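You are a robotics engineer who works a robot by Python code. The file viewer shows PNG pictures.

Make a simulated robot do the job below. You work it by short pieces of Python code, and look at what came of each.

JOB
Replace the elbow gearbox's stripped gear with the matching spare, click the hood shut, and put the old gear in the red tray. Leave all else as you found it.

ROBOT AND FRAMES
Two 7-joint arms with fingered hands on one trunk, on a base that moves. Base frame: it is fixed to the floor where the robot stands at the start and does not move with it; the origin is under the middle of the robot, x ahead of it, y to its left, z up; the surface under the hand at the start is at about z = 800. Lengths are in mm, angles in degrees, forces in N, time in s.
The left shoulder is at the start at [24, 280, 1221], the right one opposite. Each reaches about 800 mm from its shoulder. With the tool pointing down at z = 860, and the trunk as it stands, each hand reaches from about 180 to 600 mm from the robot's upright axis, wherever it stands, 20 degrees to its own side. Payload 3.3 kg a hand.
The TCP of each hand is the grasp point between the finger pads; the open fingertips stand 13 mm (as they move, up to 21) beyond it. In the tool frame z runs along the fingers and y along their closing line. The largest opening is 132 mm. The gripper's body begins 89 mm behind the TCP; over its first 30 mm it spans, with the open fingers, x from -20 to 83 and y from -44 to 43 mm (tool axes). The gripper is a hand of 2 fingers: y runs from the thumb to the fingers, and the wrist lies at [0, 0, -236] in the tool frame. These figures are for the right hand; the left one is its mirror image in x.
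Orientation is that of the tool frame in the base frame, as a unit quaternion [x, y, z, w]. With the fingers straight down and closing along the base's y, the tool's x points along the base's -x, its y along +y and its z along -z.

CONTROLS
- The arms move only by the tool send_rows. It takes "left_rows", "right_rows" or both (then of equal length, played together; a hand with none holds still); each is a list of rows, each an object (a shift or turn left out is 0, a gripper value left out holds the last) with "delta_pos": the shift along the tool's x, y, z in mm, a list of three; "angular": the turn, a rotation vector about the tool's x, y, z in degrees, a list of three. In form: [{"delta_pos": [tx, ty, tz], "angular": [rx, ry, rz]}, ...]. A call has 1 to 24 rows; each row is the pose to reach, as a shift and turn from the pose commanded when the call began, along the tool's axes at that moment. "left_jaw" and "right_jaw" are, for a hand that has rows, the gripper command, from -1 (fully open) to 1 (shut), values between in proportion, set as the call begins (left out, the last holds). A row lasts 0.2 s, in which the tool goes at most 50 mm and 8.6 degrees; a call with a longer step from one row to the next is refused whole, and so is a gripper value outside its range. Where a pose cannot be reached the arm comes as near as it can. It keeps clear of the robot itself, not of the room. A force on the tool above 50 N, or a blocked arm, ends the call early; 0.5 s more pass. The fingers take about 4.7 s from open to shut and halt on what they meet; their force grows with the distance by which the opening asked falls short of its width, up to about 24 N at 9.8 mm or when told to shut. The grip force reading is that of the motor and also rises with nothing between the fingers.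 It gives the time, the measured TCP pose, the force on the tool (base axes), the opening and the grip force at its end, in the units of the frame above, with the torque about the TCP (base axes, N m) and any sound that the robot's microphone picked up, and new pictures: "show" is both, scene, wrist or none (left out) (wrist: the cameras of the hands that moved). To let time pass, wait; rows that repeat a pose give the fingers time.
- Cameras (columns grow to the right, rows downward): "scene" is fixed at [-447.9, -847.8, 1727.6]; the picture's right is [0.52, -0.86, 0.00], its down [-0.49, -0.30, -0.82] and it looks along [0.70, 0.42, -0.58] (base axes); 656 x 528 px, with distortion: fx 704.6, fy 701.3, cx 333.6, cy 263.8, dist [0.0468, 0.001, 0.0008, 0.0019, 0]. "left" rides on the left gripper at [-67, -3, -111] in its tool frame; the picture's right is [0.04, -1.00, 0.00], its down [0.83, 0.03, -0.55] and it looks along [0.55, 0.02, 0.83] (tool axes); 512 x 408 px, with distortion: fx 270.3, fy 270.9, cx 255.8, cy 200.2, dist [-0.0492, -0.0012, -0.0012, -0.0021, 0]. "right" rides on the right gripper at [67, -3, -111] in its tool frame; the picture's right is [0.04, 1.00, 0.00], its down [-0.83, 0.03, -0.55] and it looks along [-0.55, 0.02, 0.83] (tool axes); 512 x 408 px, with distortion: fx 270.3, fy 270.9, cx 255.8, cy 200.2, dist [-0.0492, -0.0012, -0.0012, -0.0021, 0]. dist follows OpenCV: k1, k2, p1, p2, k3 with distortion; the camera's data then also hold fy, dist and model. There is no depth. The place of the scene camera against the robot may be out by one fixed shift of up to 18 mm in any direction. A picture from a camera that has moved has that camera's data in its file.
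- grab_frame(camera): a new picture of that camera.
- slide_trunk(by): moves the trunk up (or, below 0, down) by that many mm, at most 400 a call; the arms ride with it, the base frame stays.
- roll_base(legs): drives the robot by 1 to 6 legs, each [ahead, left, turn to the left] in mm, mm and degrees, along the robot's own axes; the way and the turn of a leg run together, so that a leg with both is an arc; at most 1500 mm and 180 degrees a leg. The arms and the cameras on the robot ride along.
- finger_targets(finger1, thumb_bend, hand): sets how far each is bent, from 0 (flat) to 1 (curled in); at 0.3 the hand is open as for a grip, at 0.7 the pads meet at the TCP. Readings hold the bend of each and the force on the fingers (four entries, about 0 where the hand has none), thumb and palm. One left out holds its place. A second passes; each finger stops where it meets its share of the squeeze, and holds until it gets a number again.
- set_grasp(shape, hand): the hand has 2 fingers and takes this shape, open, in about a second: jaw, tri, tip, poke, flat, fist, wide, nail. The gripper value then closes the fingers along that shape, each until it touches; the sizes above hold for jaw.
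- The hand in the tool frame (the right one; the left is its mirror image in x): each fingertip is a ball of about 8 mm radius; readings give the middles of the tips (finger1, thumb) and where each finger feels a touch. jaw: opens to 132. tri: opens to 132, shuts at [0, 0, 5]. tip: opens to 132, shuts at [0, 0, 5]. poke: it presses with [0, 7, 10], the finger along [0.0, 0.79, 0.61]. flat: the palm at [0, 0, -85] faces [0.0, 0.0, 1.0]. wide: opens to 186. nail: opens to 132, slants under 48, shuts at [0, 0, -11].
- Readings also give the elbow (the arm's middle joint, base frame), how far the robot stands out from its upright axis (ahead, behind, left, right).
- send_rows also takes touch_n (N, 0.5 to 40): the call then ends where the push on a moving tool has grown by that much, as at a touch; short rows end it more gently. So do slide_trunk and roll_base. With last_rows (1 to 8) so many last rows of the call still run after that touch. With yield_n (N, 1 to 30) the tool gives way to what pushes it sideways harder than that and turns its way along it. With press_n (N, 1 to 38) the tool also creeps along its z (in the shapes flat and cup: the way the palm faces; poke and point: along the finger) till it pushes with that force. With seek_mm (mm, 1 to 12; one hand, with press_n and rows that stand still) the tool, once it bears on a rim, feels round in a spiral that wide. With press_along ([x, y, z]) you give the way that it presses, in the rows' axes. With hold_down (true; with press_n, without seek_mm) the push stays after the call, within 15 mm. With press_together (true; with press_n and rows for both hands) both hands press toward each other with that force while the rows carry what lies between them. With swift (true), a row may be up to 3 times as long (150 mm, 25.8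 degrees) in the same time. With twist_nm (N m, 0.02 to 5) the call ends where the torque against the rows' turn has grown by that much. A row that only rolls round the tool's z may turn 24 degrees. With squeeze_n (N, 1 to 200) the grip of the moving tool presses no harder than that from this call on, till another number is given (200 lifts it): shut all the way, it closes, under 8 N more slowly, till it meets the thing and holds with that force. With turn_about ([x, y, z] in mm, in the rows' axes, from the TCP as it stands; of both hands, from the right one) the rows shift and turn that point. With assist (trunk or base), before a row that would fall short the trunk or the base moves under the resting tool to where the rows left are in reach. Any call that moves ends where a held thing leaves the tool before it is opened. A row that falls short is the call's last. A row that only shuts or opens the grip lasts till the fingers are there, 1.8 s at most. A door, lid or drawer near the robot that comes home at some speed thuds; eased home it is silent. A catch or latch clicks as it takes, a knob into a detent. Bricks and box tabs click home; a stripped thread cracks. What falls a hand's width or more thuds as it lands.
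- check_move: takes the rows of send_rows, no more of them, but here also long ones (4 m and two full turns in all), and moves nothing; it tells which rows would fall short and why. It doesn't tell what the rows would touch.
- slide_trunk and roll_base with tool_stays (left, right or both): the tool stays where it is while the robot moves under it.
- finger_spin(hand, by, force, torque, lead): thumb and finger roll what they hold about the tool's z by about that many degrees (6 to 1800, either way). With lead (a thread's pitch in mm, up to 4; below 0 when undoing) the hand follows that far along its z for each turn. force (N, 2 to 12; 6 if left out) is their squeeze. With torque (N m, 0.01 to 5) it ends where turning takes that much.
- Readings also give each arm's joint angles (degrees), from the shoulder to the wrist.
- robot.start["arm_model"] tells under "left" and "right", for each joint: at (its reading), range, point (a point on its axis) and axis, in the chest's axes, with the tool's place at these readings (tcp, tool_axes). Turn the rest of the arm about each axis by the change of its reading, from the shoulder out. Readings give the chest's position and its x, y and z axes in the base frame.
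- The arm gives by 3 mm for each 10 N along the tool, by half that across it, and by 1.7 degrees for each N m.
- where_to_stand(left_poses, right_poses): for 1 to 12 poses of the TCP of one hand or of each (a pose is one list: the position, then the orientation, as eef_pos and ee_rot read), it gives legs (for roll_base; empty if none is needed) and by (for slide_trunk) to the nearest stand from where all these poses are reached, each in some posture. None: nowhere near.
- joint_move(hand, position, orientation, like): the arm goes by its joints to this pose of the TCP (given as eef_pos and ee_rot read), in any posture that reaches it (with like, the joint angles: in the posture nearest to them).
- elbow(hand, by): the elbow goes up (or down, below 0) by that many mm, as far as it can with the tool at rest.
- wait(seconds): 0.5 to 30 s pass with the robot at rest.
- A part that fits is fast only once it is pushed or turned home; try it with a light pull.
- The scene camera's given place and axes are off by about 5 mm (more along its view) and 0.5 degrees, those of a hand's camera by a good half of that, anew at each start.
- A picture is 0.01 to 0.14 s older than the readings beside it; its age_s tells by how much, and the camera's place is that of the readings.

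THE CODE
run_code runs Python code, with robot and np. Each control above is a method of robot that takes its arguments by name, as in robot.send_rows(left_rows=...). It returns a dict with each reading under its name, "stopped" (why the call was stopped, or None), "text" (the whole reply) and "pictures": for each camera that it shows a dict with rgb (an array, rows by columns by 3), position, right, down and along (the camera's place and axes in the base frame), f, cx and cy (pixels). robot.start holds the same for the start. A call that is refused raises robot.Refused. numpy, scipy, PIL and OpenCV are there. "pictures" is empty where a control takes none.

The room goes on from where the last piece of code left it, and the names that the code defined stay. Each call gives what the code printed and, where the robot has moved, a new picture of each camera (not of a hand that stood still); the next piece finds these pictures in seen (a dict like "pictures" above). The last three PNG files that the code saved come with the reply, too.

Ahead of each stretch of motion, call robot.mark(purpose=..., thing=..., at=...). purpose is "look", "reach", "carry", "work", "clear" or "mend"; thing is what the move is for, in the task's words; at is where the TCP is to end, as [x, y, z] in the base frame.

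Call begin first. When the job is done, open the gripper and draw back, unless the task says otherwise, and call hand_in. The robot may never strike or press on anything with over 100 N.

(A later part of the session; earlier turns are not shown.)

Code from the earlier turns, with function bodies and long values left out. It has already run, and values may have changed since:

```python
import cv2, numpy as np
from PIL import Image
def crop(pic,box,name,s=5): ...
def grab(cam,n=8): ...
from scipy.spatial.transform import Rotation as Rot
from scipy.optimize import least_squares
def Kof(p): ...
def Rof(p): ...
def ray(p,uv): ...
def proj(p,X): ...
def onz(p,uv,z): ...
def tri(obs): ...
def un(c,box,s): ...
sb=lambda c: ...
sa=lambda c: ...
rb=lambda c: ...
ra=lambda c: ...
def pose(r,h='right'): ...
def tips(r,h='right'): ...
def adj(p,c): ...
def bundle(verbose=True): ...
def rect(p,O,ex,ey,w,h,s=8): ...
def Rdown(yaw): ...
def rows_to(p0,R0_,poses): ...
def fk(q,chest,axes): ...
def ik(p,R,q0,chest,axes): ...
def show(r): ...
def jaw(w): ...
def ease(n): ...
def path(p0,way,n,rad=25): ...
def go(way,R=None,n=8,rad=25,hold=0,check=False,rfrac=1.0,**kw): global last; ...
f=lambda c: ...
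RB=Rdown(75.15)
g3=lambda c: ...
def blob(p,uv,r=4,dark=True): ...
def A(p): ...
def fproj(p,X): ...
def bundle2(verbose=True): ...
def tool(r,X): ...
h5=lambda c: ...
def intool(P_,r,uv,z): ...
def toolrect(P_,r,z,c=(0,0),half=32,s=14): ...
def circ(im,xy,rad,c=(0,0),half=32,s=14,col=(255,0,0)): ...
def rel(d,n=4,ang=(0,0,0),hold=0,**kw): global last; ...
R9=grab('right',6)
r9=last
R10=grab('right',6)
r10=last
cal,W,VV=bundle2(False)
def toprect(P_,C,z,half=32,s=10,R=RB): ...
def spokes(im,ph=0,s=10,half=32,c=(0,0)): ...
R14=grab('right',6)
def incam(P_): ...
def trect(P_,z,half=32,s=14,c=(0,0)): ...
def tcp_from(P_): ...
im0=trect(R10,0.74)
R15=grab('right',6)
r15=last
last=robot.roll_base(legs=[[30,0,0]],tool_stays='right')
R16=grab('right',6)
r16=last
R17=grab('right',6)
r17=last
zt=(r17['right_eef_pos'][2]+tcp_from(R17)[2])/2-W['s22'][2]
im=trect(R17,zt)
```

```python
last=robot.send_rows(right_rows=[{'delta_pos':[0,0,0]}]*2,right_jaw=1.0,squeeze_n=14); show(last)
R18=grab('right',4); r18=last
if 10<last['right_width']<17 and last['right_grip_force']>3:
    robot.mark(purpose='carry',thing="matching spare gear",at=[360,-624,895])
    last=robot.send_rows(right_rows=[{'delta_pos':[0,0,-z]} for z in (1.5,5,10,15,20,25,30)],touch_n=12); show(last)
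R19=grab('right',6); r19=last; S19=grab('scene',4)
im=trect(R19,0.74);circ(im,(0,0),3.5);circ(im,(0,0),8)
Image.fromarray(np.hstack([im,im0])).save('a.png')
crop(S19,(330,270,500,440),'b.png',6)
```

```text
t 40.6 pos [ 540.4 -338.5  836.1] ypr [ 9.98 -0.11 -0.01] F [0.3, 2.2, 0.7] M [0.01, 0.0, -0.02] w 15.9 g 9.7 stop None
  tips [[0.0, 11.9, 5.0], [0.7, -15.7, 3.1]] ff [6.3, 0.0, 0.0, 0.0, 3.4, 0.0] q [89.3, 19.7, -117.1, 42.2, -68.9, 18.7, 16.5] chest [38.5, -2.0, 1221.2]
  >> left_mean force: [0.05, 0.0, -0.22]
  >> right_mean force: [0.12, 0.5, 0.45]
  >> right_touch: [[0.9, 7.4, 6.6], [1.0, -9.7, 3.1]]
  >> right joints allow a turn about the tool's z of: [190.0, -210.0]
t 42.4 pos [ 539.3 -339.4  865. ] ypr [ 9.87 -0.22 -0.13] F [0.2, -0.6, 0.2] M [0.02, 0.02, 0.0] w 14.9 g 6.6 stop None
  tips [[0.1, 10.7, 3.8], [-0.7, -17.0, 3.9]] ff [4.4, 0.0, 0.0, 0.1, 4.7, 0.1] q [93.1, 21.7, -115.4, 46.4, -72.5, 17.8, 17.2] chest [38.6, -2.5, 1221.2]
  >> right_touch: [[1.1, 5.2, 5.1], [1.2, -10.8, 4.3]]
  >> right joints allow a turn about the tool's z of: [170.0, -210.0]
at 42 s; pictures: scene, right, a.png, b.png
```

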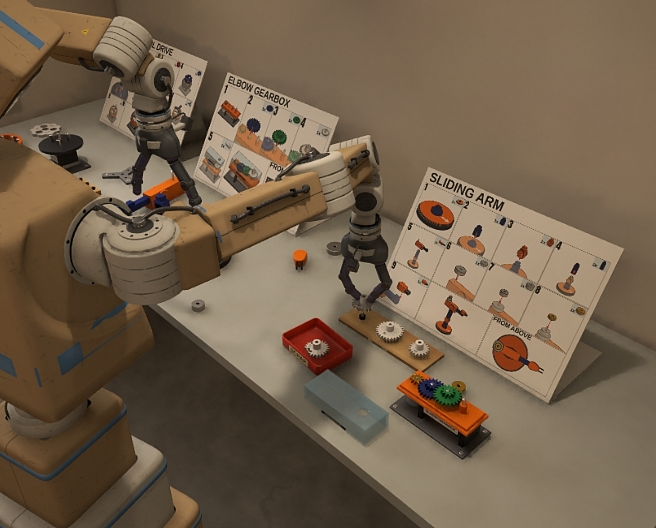

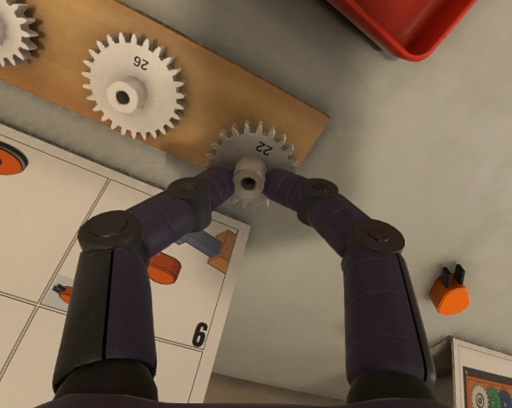

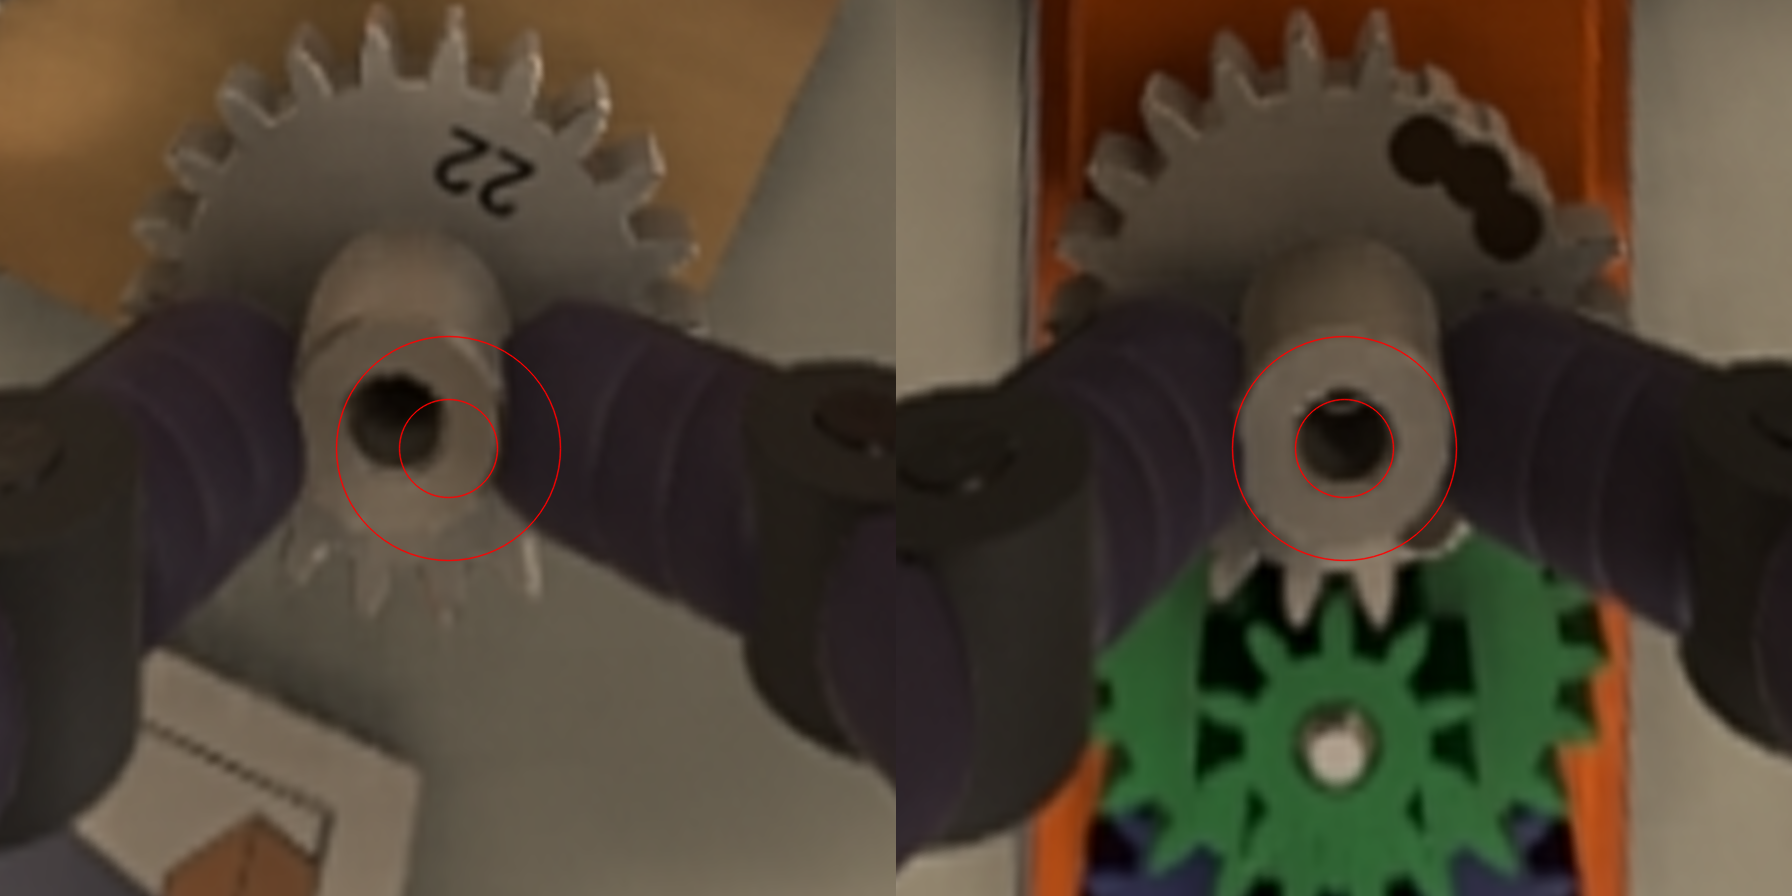

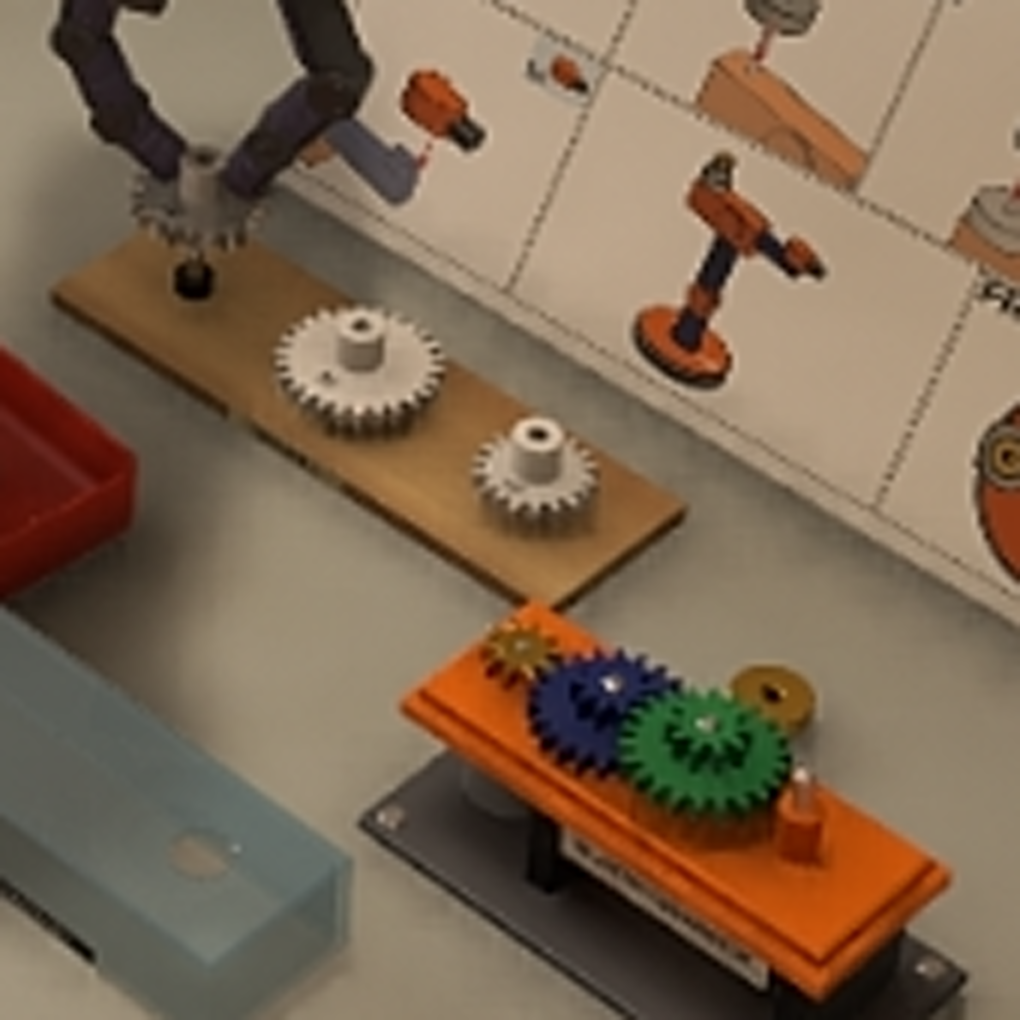

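```python
from scipy.optimize import minimize
from scipy.ndimage import gaussian_filter, map_coordinates
from matplotlib.path import Path as MPath
```

```text
Traceback (most recent call last):
  File "code35", line 4, in <module>
    from matplotlib.path import Path as MPath
ModuleNotFoundError: No module named 'matplotlib'
at 42 s; pictures: none, as the robot has not moved
```

```python
from scipy.optimize import minimize
from scipy.ndimage import gaussian_filter, map_coordinates
G0=dict(rt=23.7,rr=19.2,w0=1.6,w1=1.25,w2=0.45,h=14.8,t=7.0,rh=7.6,rb=3.3)
def outline(G,ph=0):
    rs=np.linspace(G['rr']+.4,G['rt']-.2,6); 
    co=np.polyfit([G['rr'],(G['rr']+G['rt'])/2,G['rt']],[G['w0'],G['w1'],G['w2']],2)
    ws=np.polyval(co,rs); dw=np.polyval(np.polyder(co),rs)
    a=np.pi/22
    P_=np.r_[np.c_[rs,ws],np.c_[rs,-ws],[[G['rt'],0]],[[G['rr']*np.cos(a+d),G['rr']*np.sin(a+d)] for d in (-.02,.02)]]
    T_=np.r_[np.c_[np.ones(6),dw],np.c_[np.ones(6),-dw],[[0,1]],[[-np.sin(a),np.cos(a)]]*2]
    PP=[];TT=[]
    for k in range(22):
        t=np.pi/2+k*2*a; M=np.array([[np.cos(t),np.sin(t)],[-np.sin(t),np.cos(t)]]);PP.append(P_@M);TT.append(T_@M)
    return np.vstack(PP),np.vstack(TT),co
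def inside(G,co,X):
    r=np.hypot(X[...,0],X[...,1]); a=(np.arctan2(X[...,1],X[...,0])-np.pi/2+np.pi/22)%(np.pi/11)-np.pi/22
    disc=(X[...,2]>G['h']+.05)&(X[...,2]<G['h']+G['t'])&((r<G['rr']-.1)|((r<G['rt'])&(np.abs(r*np.sin(a))<np.polyval(co,r)-.1)))
    return disc|((r<G['rh']-.1)&(X[...,2]>.1)&(X[...,2]<G['h']))
def model(G):
    P_,T_,co=outline(G);n=len(P_);t=np.linspace(0,2*np.pi,36,endpoint=False);C=np.c_[np.cos(t),np.sin(t),0*t];CT=np.c_[-np.sin(t),np.cos(t),0*t]
    return np.r_[np.c_[P_,np.full(n,G['h'])],np.c_[P_,np.full(n,G['h']+G['t'])],C*G['rb'],C*G['rh']],np.r_[np.c_[T_,np.zeros(n)],np.c_[T_,np.zeros(n)],CT,CT],co
def gfit(P_,x0,G=G0,free=range(6),gfree=(),sigs=(1.2,0.6)):
    cam=incam(P_); rgb=P_['rgb'].astype(float); x=np.array(x0,float); G=dict(G)
    sm=gaussian_filter(rgb,(1,1,0)); fing=((sm[...,2]>sm[...,1]+1)&(sm[...,0]>sm[...,1]+1)&(sm.max(2)<75)).astype(np.uint8)
    fing=cv2.dilate(cv2.morphologyEx(fing,cv2.MORPH_OPEN,np.ones((3,3))),np.ones((7,7)))
    for sg in sigs:
        L=np.log(rgb+15); gx=gaussian_filter(L,(sg,sg,0),order=(0,1,0)); gy=gaussian_filter(L,(sg,sg,0),order=(1,0,0))
        X,T_,co=model(G); R=Rot.from_rotvec(x[3:],degrees=True); c=R.inv().apply(cam['position']-x[:3])
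        d=c-X; d/=np.linalg.norm(d,axis=1)[:,None]
        vis=~inside(G,co,X[:,None,:]+d[:,None,:]*np.arange(.4,30,.3)[None,:,None]).any(1)
        uv=fproj(cam,R.apply(X)+x[:3]).round().astype(int); vis&=fing[uv[:,1],uv[:,0]]==0
        free=list(free)
        def cost(y,ret=False):
            xx=x.copy();xx[free]=y[:len(free)];GG=dict(G,**dict(zip(gfree,y[len(free):])))
            XX,TT=model(GG)[:2] if gfree else (X,T_)
            R=Rot.from_rotvec(xx[3:],degrees=True).as_matrix()
            uv=fproj(cam,XX[vis]@R.T+xx[:3]); tt=fproj(cam,(XX[vis]+.05*TT[vis])@R.T+xx[:3])-uv; tt/=np.linalg.norm(tt,axis=1)[:,None]
            if ret: return xx,GG,uv
            e=sum((map_coordinates(gx[...,k],uv.T[::-1],order=1)*tt[:,1]-map_coordinates(gy[...,k],uv.T[::-1],order=1)*tt[:,0])**2 for k in range(3))
            return -np.mean(np.sqrt(e+1e-5)**.7)*100
        s=minimize(cost,np.r_[x[free],[G[k] for k in gfree]],method='BFGS',options=dict(eps=.02,maxiter=150))
        s=minimize(cost,s.x,method='Powell')
        x,G,uv=cost(s.x,True)
    u0,v0=(uv.mean(0)-[60,50]).astype(int); im=cv2.resize(P_['rgb'][v0:v0+115,u0:u0+120],None,fx=7,fy=7,interpolation=cv2.INTER_CUBIC)
    im=np.clip(im*1.5,0,255).astype(np.uint8)
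    for u_,v_ in uv: cv2.circle(im,(int((u_-u0+.5)*7),int((v_-v0+.5)*7)),1,(0,255,255),-1)
    return x,G,s.fun,im
x14,G1,c,i1=gfit(R14,[2.8,-1.6,16,0,0,0],free=[0,1,5],gfree=list(G0));print(x14,{k:round(v,2) for k,v in G1.items()},c)
x17,_,c,i2=gfit(R17,[.4,-.5,.9,0,0,0],G1);print('17',x17,c)
x10,_,c,i3=gfit(R10,[.9,0,.74,0,0,0],G1);print('10',x10,c)
for x0 in ([2,-3.7,.74,-4.5,-2.3,0],[1.5,-3.7,0,-4,0,0],[2.5,-3.7,1.5,-5,-4,1]):
    x19,_,c,i4=gfit(R19,x0,G1);print('19',x19,c)
Image.fromarray(np.vstack([np.hstack([i1,i2]),np.hstack([i3,i4])])).save('a.png')
```

```text
[ 2.76 -1.56 16.    0.    0.    0.39] {'rt': np.float64(21.54), 'rr': np.float64(19.57), 'w0': np.float64(1.72), 'w1': np.float64(1.54), 'w2': np.float64(1.49), 'h': np.float64(14.79), 't': np.float64(6.32), 'rh': np.float64(8.06), 'rb': np.float64(3.14)} -49.919384069010086
17 [ 0.95 -0.5  -0.19  0.9   0.07  0.4 ] -47.10178834495914
10 [ 1.28 -0.09  0.01 -0.27 -1.08  0.36] -46.96285599819319
19 [ 1.95 -3.73  0.46 -4.58 -2.21  0.31] -32.29524024531346
19 [ 1.83 -3.74  0.71 -4.71 -2.15  0.25] -32.17697302862804
19 [ 1.83 -3.7   0.66 -4.43 -2.    0.32] -32.31721618323781
at 42 s; pictures: a.png
```

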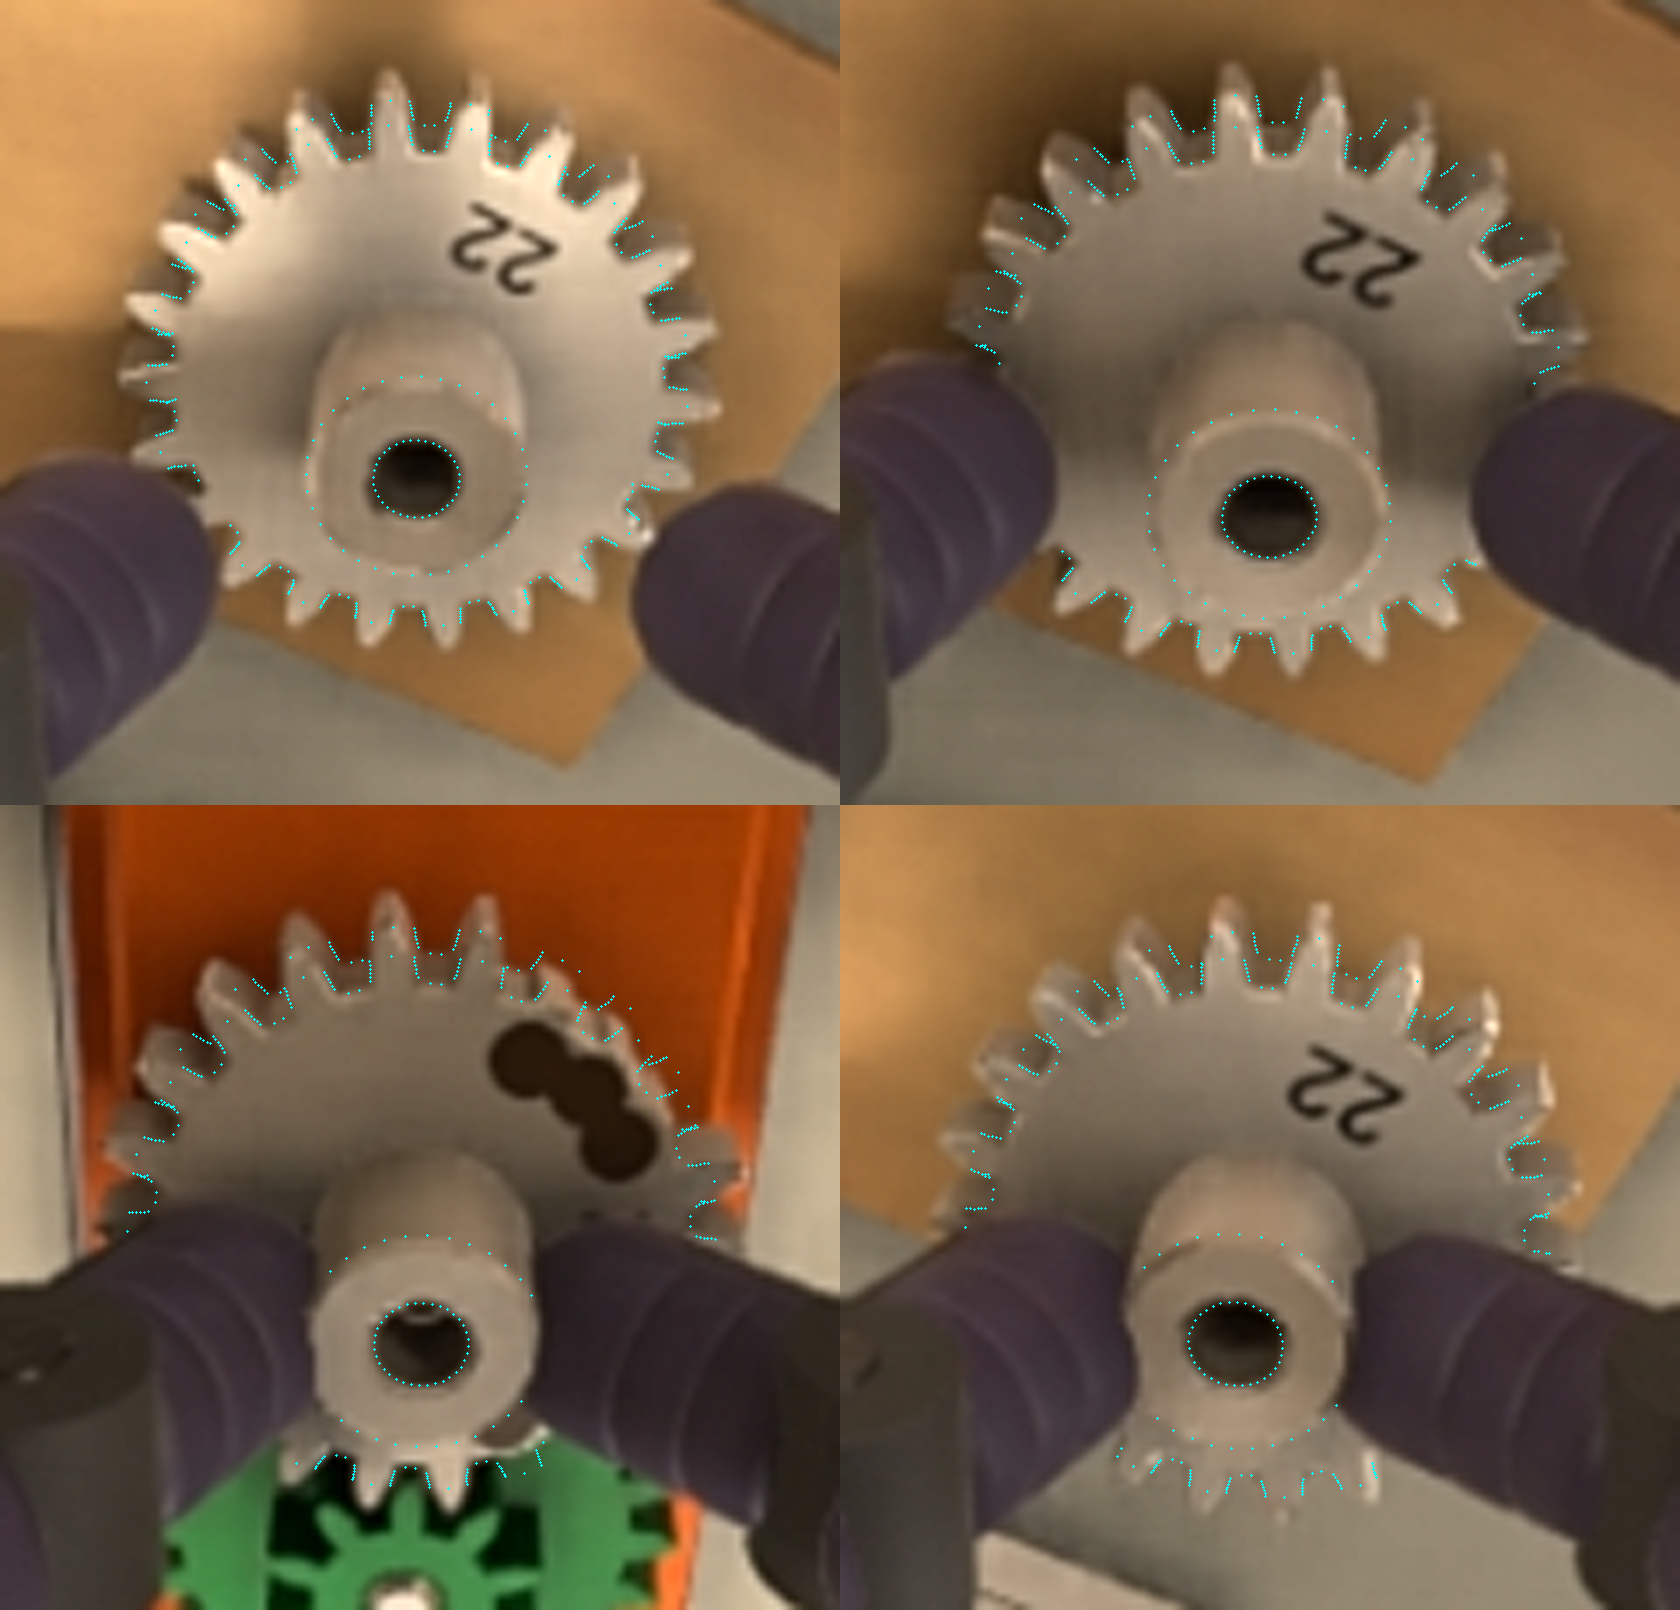

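```python
x14,G1,c,i1=gfit(R14,[2.8,-1.6,16,0,0,0],dict(G0,rh=7.5),free=[0,1,5],gfree=['rr','w0','w1','w2','h','t','rb']);print(x14,{k:round(float(v),2) for k,v in G1.items()},c)
x10,_,c,i3=gfit(R10,[.9,0,.74,0,0,0],G1);print('10',x10,c)
x17,_,c,i2=gfit(R17,[.4,-.5,.9,0,0,0],G1);print('17',x17,c)
x19,_,c,i4=gfit(R19,[1.9,-3.7,.6,-4.6,-2.1,.3],G1);print('19',x19,c)
o,d=ray(A(S19),un((802,773),(330,270),6)); t=np.dot(W['hub'][:2]-o[:2],d[:2])/np.dot(d[:2],d[:2]); print('shaft top',o+t*d)
Rg=Rot.from_rotvec([-4.7,-1.8,0],degrees=True)
RT=Rdown(75.3)*Rg.inv()
pT=W['hub']+[0,0,20]-RT.apply([1.9,-3.7,.6]); print(pT)
robot.mark(purpose='carry',thing="matching spare gear",at=[float(v) for v in (pT-[0,0,20]).round()])
way=[(510,-385,926),pT+[0,0,12],pT]
go(way,RT,n=14,rad=40,rfrac=.9,check=True)
go(way,RT,n=14,rad=40,rfrac=.9)
R20=grab('right',8); r20=last; S20=grab('scene',6)
x20,_,c,i4=gfit(R20,x19,G1);print('20',x20,c)
Image.fromarray(i4).save('a.png')
crop(S20,(420,350,510,430),'b.png',10)
crop(R20,(130,50,380,300),'c.png',5)
```

```text
[ 2.54 -1.49 16.    0.    0.    0.4 ] {'rt': 23.7, 'rr': 19.62, 'w0': 1.72, 'w1': 1.4, 'w2': 0.79, 'h': 15.26, 't': 0.0, 'rh': 7.5, 'rb': 3.16} -53.52243801004286
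10 [ 1.2   0.02  0.08  0.13 -1.5   0.29] -47.73195693811379
17 [ 0.61 -0.56  0.23  0.55 -0.31  0.41] -49.620937162545125
19 [ 1.66 -3.74  0.6  -4.68 -1.82  0.26] -30.83667893521668
shaft top [ 358.85 -624.28  884.67]
[ 355.99 -622.41  914.17]
every row is in reach
right fingertips at the last pose, as now bent (base frame): [[346.0, -620.0, 910.0], [373.0, -627.0, 912.0]]
t 46.4 pos [ 356.1 -621.1  913.7] ypr [75.2   1.87 -4.49] F [0.3, -0.1, -0.7] M [0.02, -0.01, 0.01] w 14.3 g 6.7 stop None
  tips [[0.0, 11.4, 5.1], [-0.4, -16.1, 4.0]] ff [4.6, 0.0, 0.0, 0.1, 4.8, 0.0] q [123.5, 77.0, -132.9, 78.3, -76.3, 5.9, -75.4] chest [37.4, -2.6, 1220.1]
  >> right_touch: [[0.8, 6.3, 4.8], [1.0, -10.6, 4.6]]
  >> right joints allow a turn about the tool's z of: [250.0, -100.0]
20 [ 2.18 -3.   -0.01 -2.11 -1.8   0.73] -40.58952217629931
at 46 s; pictures: scene, right, a.png, b.png, c.png
```

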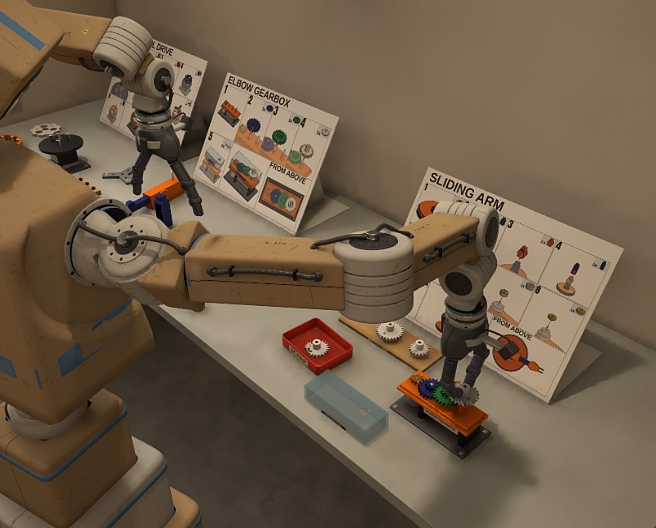

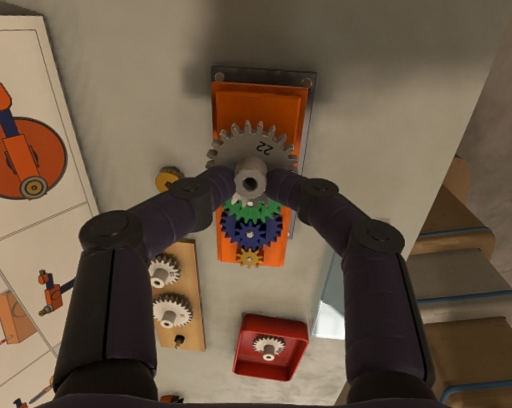

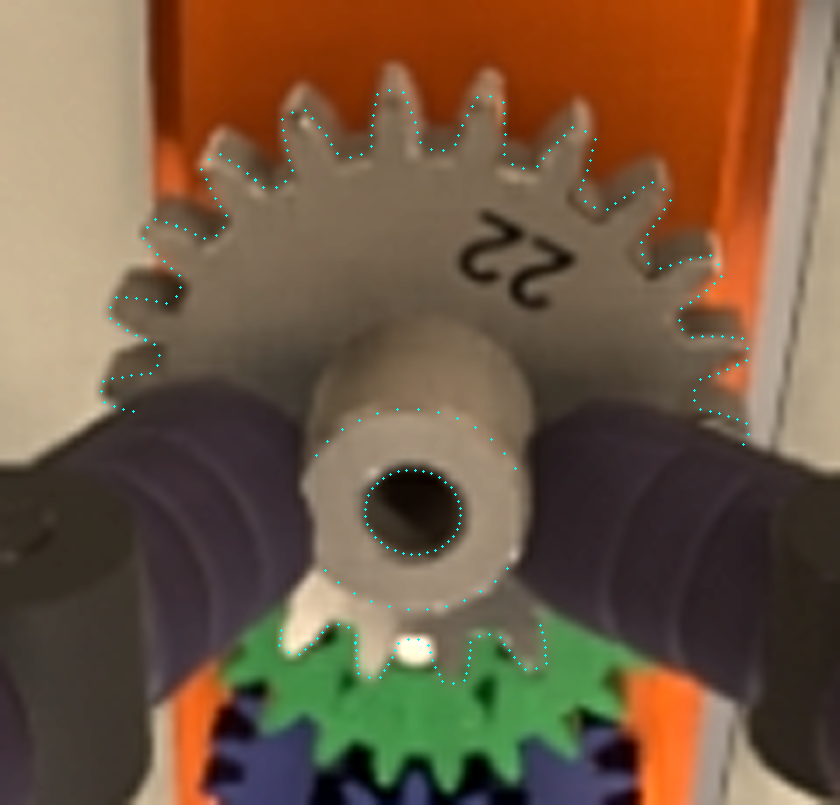

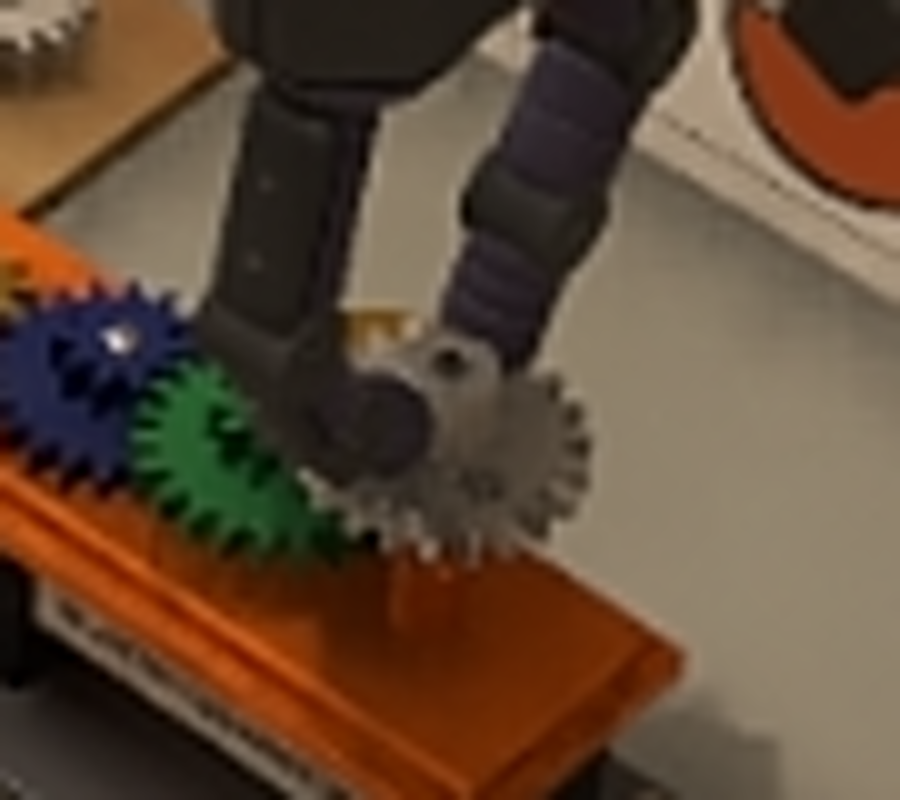

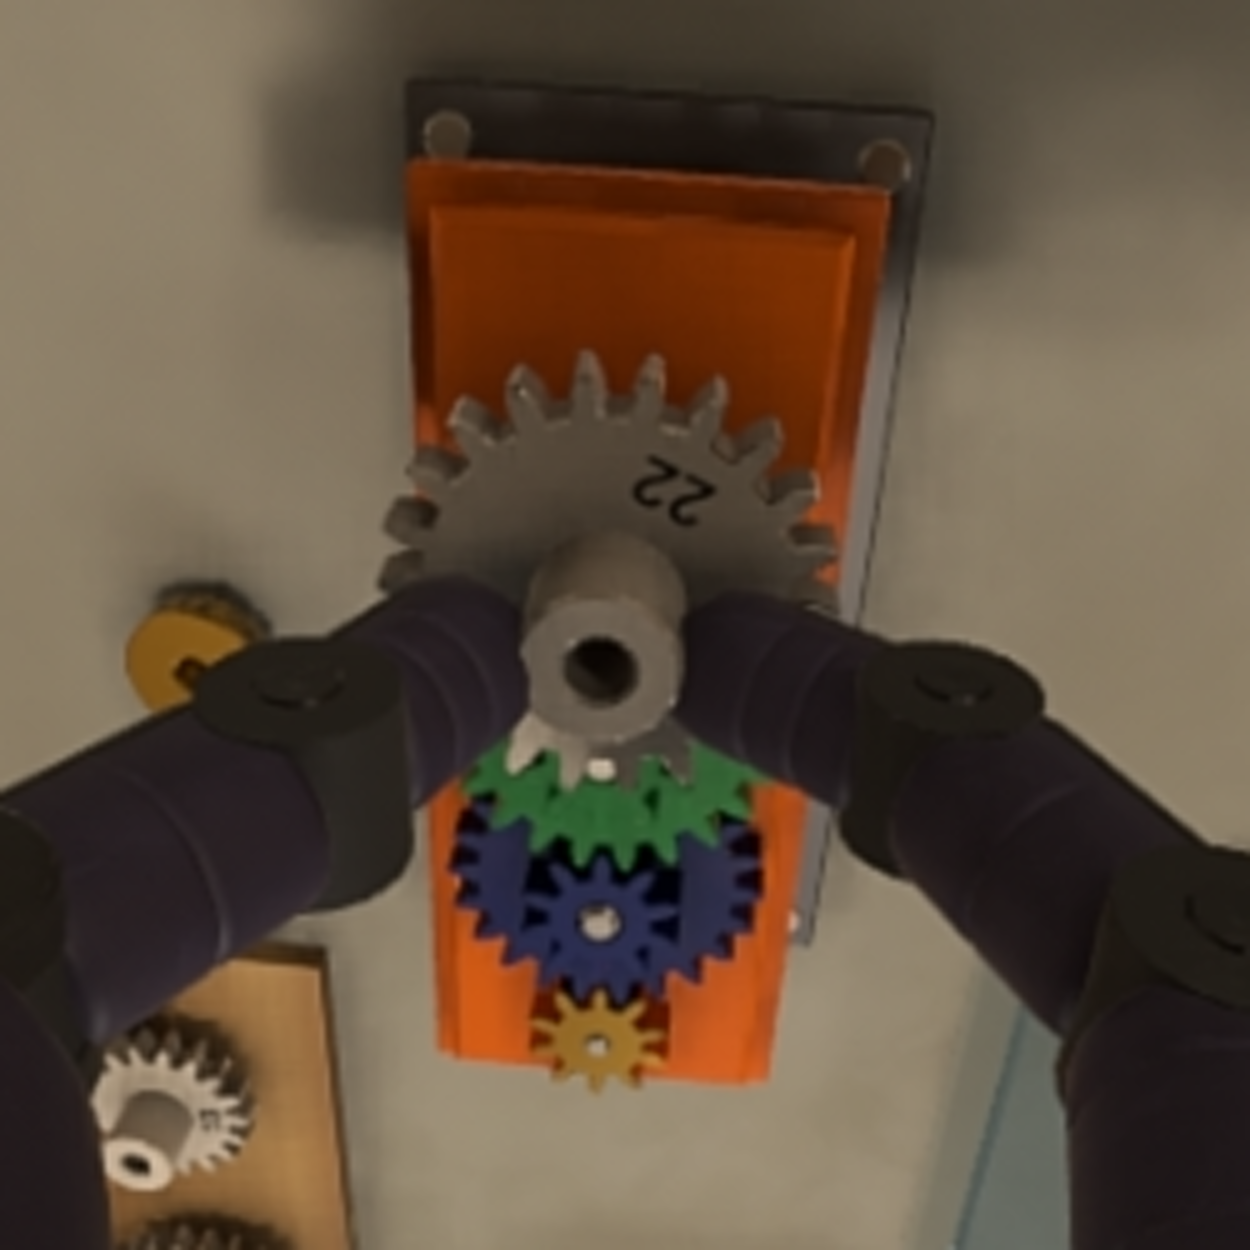

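```python
G1=dict(G1,t=6.4,h=14.8,w2=0.65)
x10,_,c,i3=gfit(R10,[.9,0,.5,0,0,0],G1);print('10',x10,c)
x9,_,c,_=gfit(R9,[1.4,-2,1.,0,0,0],G1);print('9',x9,c)
for x0 in ([2.2,-3,0,-2,-1.8,.7],[1.8,-3,.7,-3,-.5,0],[2.5,-3,-.5,-1.5,-3,0]):
    x20,_,c,i4=gfit(R20,x0,G1);print('20',x20,c)
Image.fromarray(np.hstack([i3,i4])).save('a.png')
crop(R10,(130,50,380,300),'c.png',5)
```

```text
10 [ 1.64  0.04 -0.61  0.25 -0.84  0.3 ] -48.60245724511403
9 [ 2.08 -1.93 -0.39  0.4  -0.69  0.39] -49.24728890609458
20 [ 2.2  -3.    0.1  -2.13 -1.63  0.68] -45.12256981527049
20 [ 2.28 -2.98 -0.05 -2.08 -1.64  0.68] -45.011572454655955
20 [ 2.19 -2.99  0.13 -2.1  -1.64  0.7 ] -45.02216303241823
at 46 s; pictures: a.png, c.png
```

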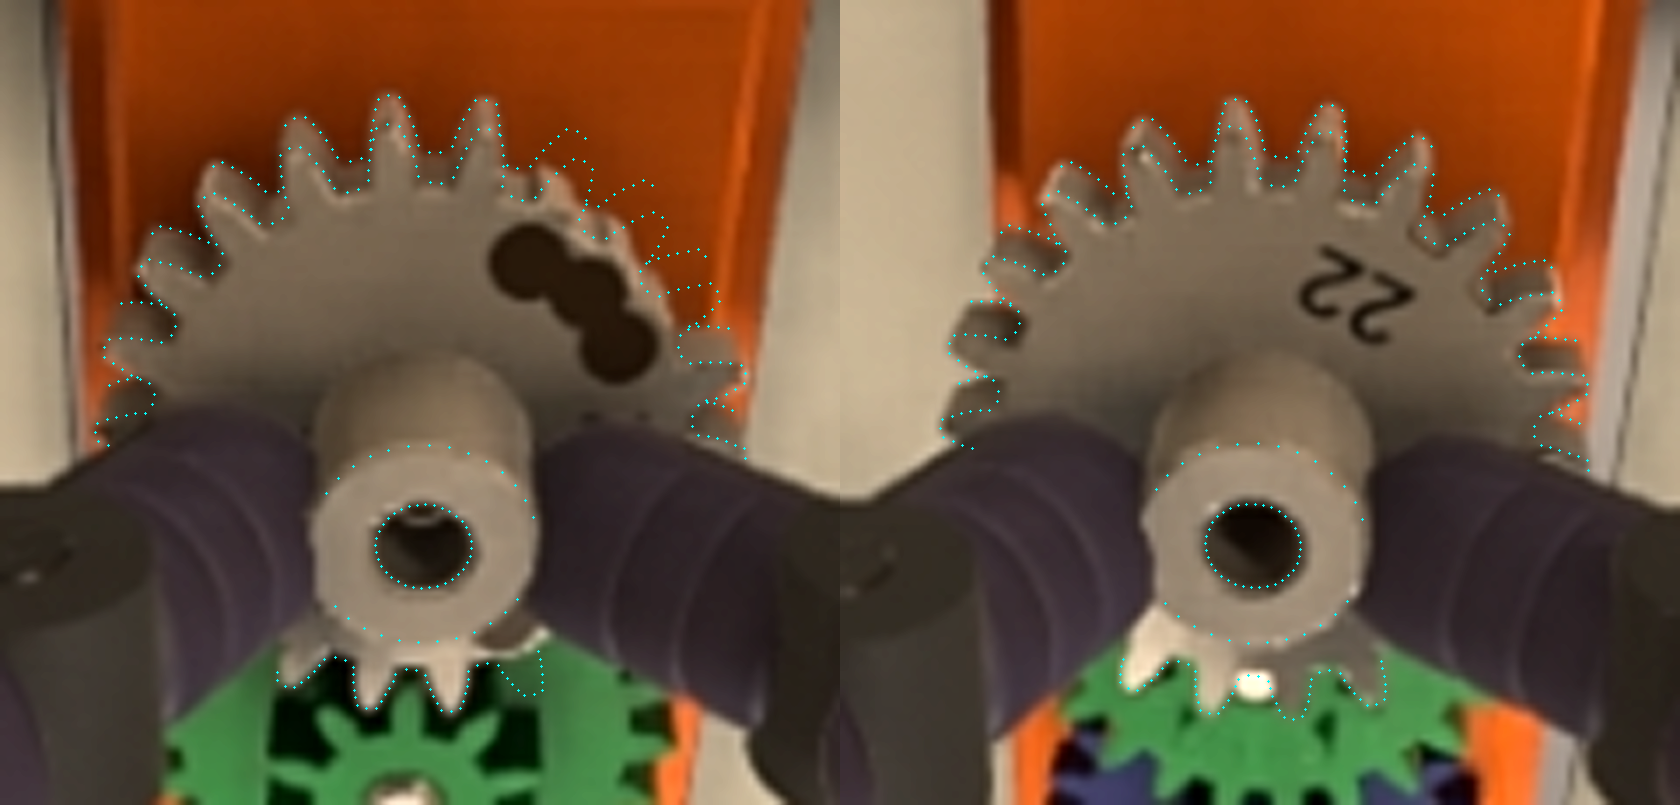

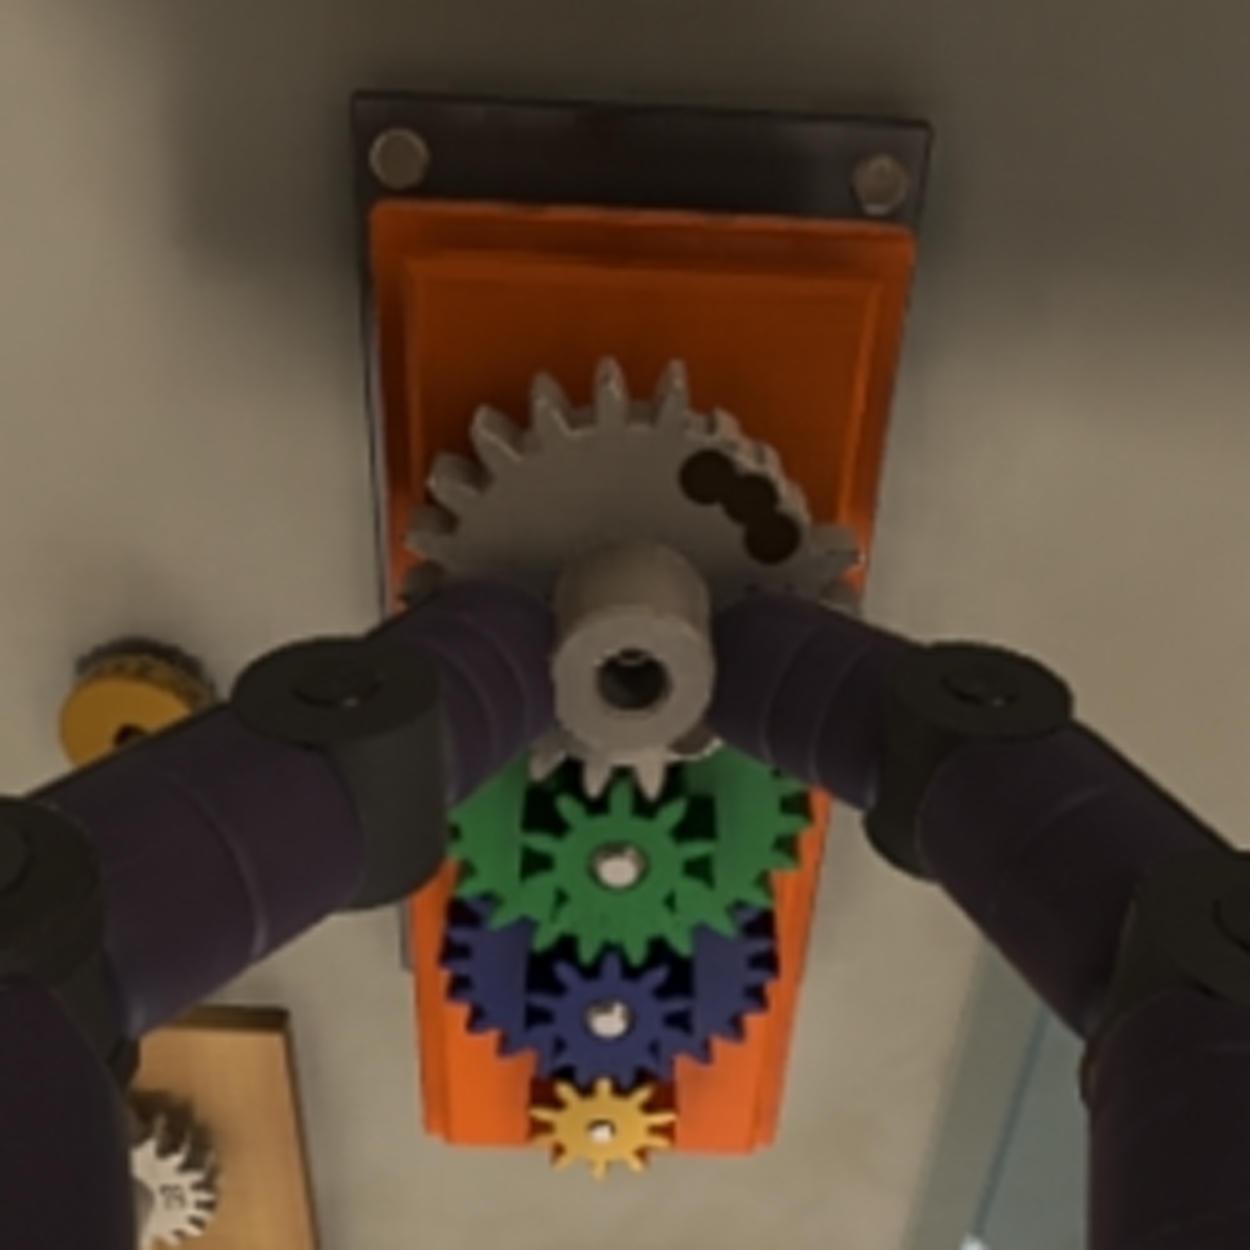

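```python
REF=VV['R8']
feats={'blue':(W['blue'],9),'pin':(W['pin'],11),'scr_nr':(W['scr_nr'],6),'scr_fr':(W['scr_fr'],6),
 'bc1':(onz(REF,h5((375,22)),803),8),'bc2':(onz(REF,h5((914,50)),803),8),
 'oc1':(onz(REF,h5((398,119)),849),5),'oc2':(onz(REF,h5((896,148)),849),5),
 'oc3':(onz(REF,h5((438,1008)),849),6),'oc4':(onz(REF,h5((768,1019)),849),6),'s18':(W['s18'],7),'s26':(W['s26'],7),'green':(W['green'],8)}
def locate(P_,r_,use,verbose=False):
    P0=dict(P_); P0['position']=P_['position']+0.5*(np.array(r_['right_eef_pos'])-tcp_from(P_))
    d=np.zeros(6)
    for it in range(2):
        V=adj(P0,cal['R']+d); Xs=[];uvs=[];nm=[]
        for k in use:
            X,h=feats[k]; s=8
            T_=toprect(REF,X,X[2],h,s).astype(np.float32); I=toprect(V,X,X[2],h+3,s).astype(np.float32)
            m=cv2.matchTemplate(I,T_,cv2.TM_CCOEFF_NORMED); _,sc,_,loc=cv2.minMaxLoc(m)
            if sc<0.7: continue
            Xm=X+(loc[0]/s-3)*RB.apply([0,1,0])+(loc[1]/s-3)*RB.apply([-1,0,0])
            Xs.append(X);uvs.append(fproj(V,Xm)[0]);nm.append((k,round(sc,2)))
        Xs=np.array(Xs);uvs=np.array(uvs)
        s=least_squares(lambda d:np.r_[((fproj(adj(P0,cal['R']+d),Xs)-uvs)/.3).ravel(),d/[.8,.8,.8,.1,.1,.1]],d,loss='soft_l1');d=s.x
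    if verbose: print('d',d,[(n,round(float(e),2)) for n,e in zip(nm,np.linalg.norm(s.fun[:-6].reshape(-1,2),axis=1)*.3)])
    V=adj(P0,cal['R']+d); C=incam(P_)
    Rt=Rot.from_matrix(Rof(V).T@Rof(C)); return V['position']-Rt.apply(C['position']),Rt,V
def gear_world(pt,Rt,x):
    Rg_=Rt*Rot.from_rotvec(x[3:],degrees=True); top=pt+Rt.apply(x[:3]); bot=top+Rg_.apply([0,0,21.2])
    print(' top',top,'bot',bot,'rot vs RB',(RB.inv()*Rg_).as_rotvec(degrees=True)); return top,bot,Rg_
base_f=['blue','pin','scr_nr','scr_fr','bc1','bc2','oc1','oc2','oc3','oc4']
p9,Rt9,_=locate(R9,r9,base_f+['green'],True); g9=gear_world(p9,Rt9,x9)
p10,Rt10,_=locate(R10,r10,base_f+['green'],True); g10=gear_world(p10,Rt10,x10)
p20,Rt20,_=locate(R20,r20,base_f+['s18'],True); g20=gear_world(p20,Rt20,x20)
print(p10,p20)
print(robot.check_move(right_rows=[{'delta_pos':[0,0,0]}])['text'],tips(r20))
```

```text
d [-0.4  -0.15  0.41 -0.07 -0.04  0.03] [(('blue', 0.99), 0.18), (('pin', 0.98), 0.13), (('scr_nr', 0.87), 0.22), (('scr_fr', 0.84), 1.02), (('bc1', 0.99), 0.29), (('bc2', 0.96), 0.23), (('oc1', 0.89), 0.91), (('oc2', 0.95), 0.76), (('oc3', 0.99), 0.22), (('oc4', 0.99), 0.03), (('green', 0.98), 0.04)]
 top [ 359.25 -625.94  894.5 ] bot [ 359.48 -625.72  873.3 ] rot vs RB [ 0.44 -0.73  0.18]
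d [ 0.44 -0.16  0.16 -0.12 -0.03 -0.02] [(('blue', 0.99), 0.03), (('pin', 0.97), 0.11), (('scr_nr', 0.82), 0.39), (('scr_fr', 0.84), 0.95), (('bc1', 0.98), 0.4), (('bc2', 0.97), 0.22), (('oc1', 0.93), 0.64), (('oc2', 0.9), 1.01), (('oc3', 0.99), 0.19), (('oc4', 0.99), 0.08), (('green', 0.98), 0.05)]
 top [ 359.09 -626.09  894.71] bot [ 359.26 -625.82  873.51] rot vs RB [ 0.28 -0.82  0.07]
d [-0.02 -0.13  0.39  0.06 -0.07 -0.02] [(('blue', 0.99), 0.14), (('pin', 0.96), 0.13), (('scr_fr', 0.71), 2.08), (('bc1', 0.98), 0.38), (('bc2', 0.94), 0.01), (('oc1', 0.72), 2.2), (('oc2', 0.72), 2.19), (('oc3', 0.99), 0.19), (('oc4', 0.99), 0.15), (('s18', 0.98), 0.22)]
 top [ 358.   -623.86  914.05] bot [ 358.83 -624.13  892.87] rot vs RB [2.36 0.1  0.38]
[ 359.54 -624.51  894.09] [ 355.65 -621.    913.89]
every row is in reach
right fingertips at the last pose, as now bent (base frame): [[346.0, -620.0, 909.0], [372.0, -626.0, 912.0]] [[ 345.45 -618.49  907.73]
 [ 372.   -624.98  910.96]]
at 46 s; pictures: scene
```

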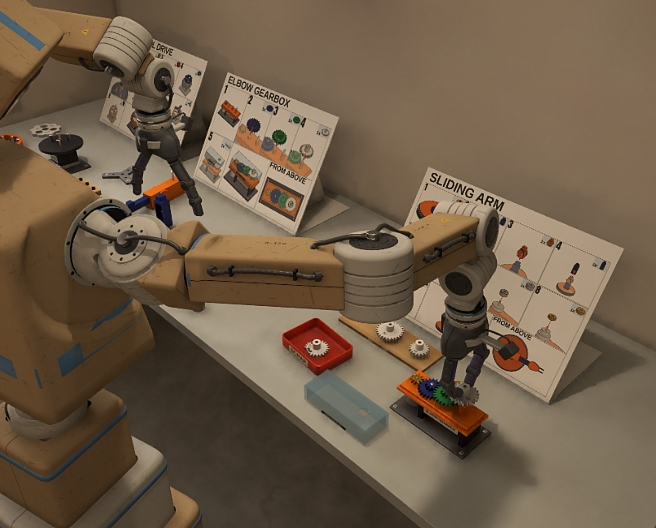

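```python
base_f=['blue','pin','scr_nr','bc1','bc2','oc3','oc4']
p9,Rt9,_=locate(R9,r9,base_f+['green']); g9=gear_world(p9,Rt9,x9)
p10,Rt10,_=locate(R10,r10,base_f+['green']); g10=gear_world(p10,Rt10,x10)
p20,Rt20,_=locate(R20,r20,base_f+['s18']); g20=gear_world(p20,Rt20,x20)
BOT=(g9[1]+g10[1])/2; RGT=RB*Rot.from_rotvec([0.3,-0.7,0.1],degrees=True)
def need(pt,Rt,x,dz):
    Rn=RGT*Rot.from_rotvec(x[3:],degrees=True).inv()
    pn=BOT+[0,0,dz]-RGT.apply([0,0,21.2])-Rn.apply(x[:3])
    return Rt.inv().apply(pn-pt),(Rt.inv()*Rn).as_rotvec(degrees=True)
d,ang=need(p20,Rt20,x20,14.5); print(d,ang)
d=d-0.5*Rt20.inv().apply([0.3,-1.2,1.0])
rel(d,3,ang,touch_n=3)
R21=grab('right',8); r21=last
x21,_,c,i4=gfit(R21,x20,G1);print('21',x21,c)
p21,Rt21,_=locate(R21,r21,base_f+['s18'],True); g21=gear_world(p21,Rt21,x21); print(need(p21,Rt21,x21,0),BOT)
crop(R21,(130,50,380,300),'c.png',4)
```

```text
top [ 359.21 -625.99  894.49] bot [ 359.45 -625.77  873.29] rot vs RB [ 0.46 -0.76  0.18]
 top [ 359.08 -626.22  894.69] bot [ 359.27 -625.93  873.5 ] rot vs RB [ 0.29 -0.88  0.06]
 top [ 357.94 -623.71  914.01] bot [ 358.79 -623.99  892.83] rot vs RB [2.41 0.14 0.41]
[ 1.83 -1.4   4.97] [-2.1  -0.87 -0.33]
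t 47.4 pos [ 357.5 -623.   909.7] ypr [75.76  0.89 -2.64] F [-0.2, 0.1, 0.3] M [-0.03, 0.0, -0.01] w 14.3 g 6.5 stop None
  tips [[0.0, 11.4, 5.1], [-0.4, -16.1, 4.0]] ff [4.5, 0.0, 0.0, 0.0, 4.7, 0.0] q [120.7, 74.1, -133.6, 73.3, -75.1, 10.1, -77.9] chest [37.4, -2.6, 1220.1]
  >> right_touch: [[1.6, 6.0, 5.4], [1.5, -9.9, 3.4]]
  >> right joints allow a turn about the tool's z of: [250.0, -90.0]
21 [ 2.74 -2.91 -0.82 -1.88 -2.21  0.71] -45.15986172273242
d [ 0.14 -0.17 -0.41 -0.02 -0.03  0.03] [(('blue', 0.99), 0.13), (('pin', 0.98), 0.11), (('scr_nr', 0.82), 0.07), (('bc1', 0.99), 0.15), (('bc2', 0.96), 0.26), (('oc3', 0.99), 0.11), (('oc4', 1.0), 0.09)]
 top [ 359.63 -626.43  910.3 ] bot [ 360.05 -626.01  889.1 ] rot vs RB [ 0.82 -1.38 -0.16]
(array([-0.47,  1.25, 15.66]), array([-0.54,  0.68,  0.22])) [ 359.36 -625.85  873.39]
at 47 s; pictures: scene, right, c.png
```

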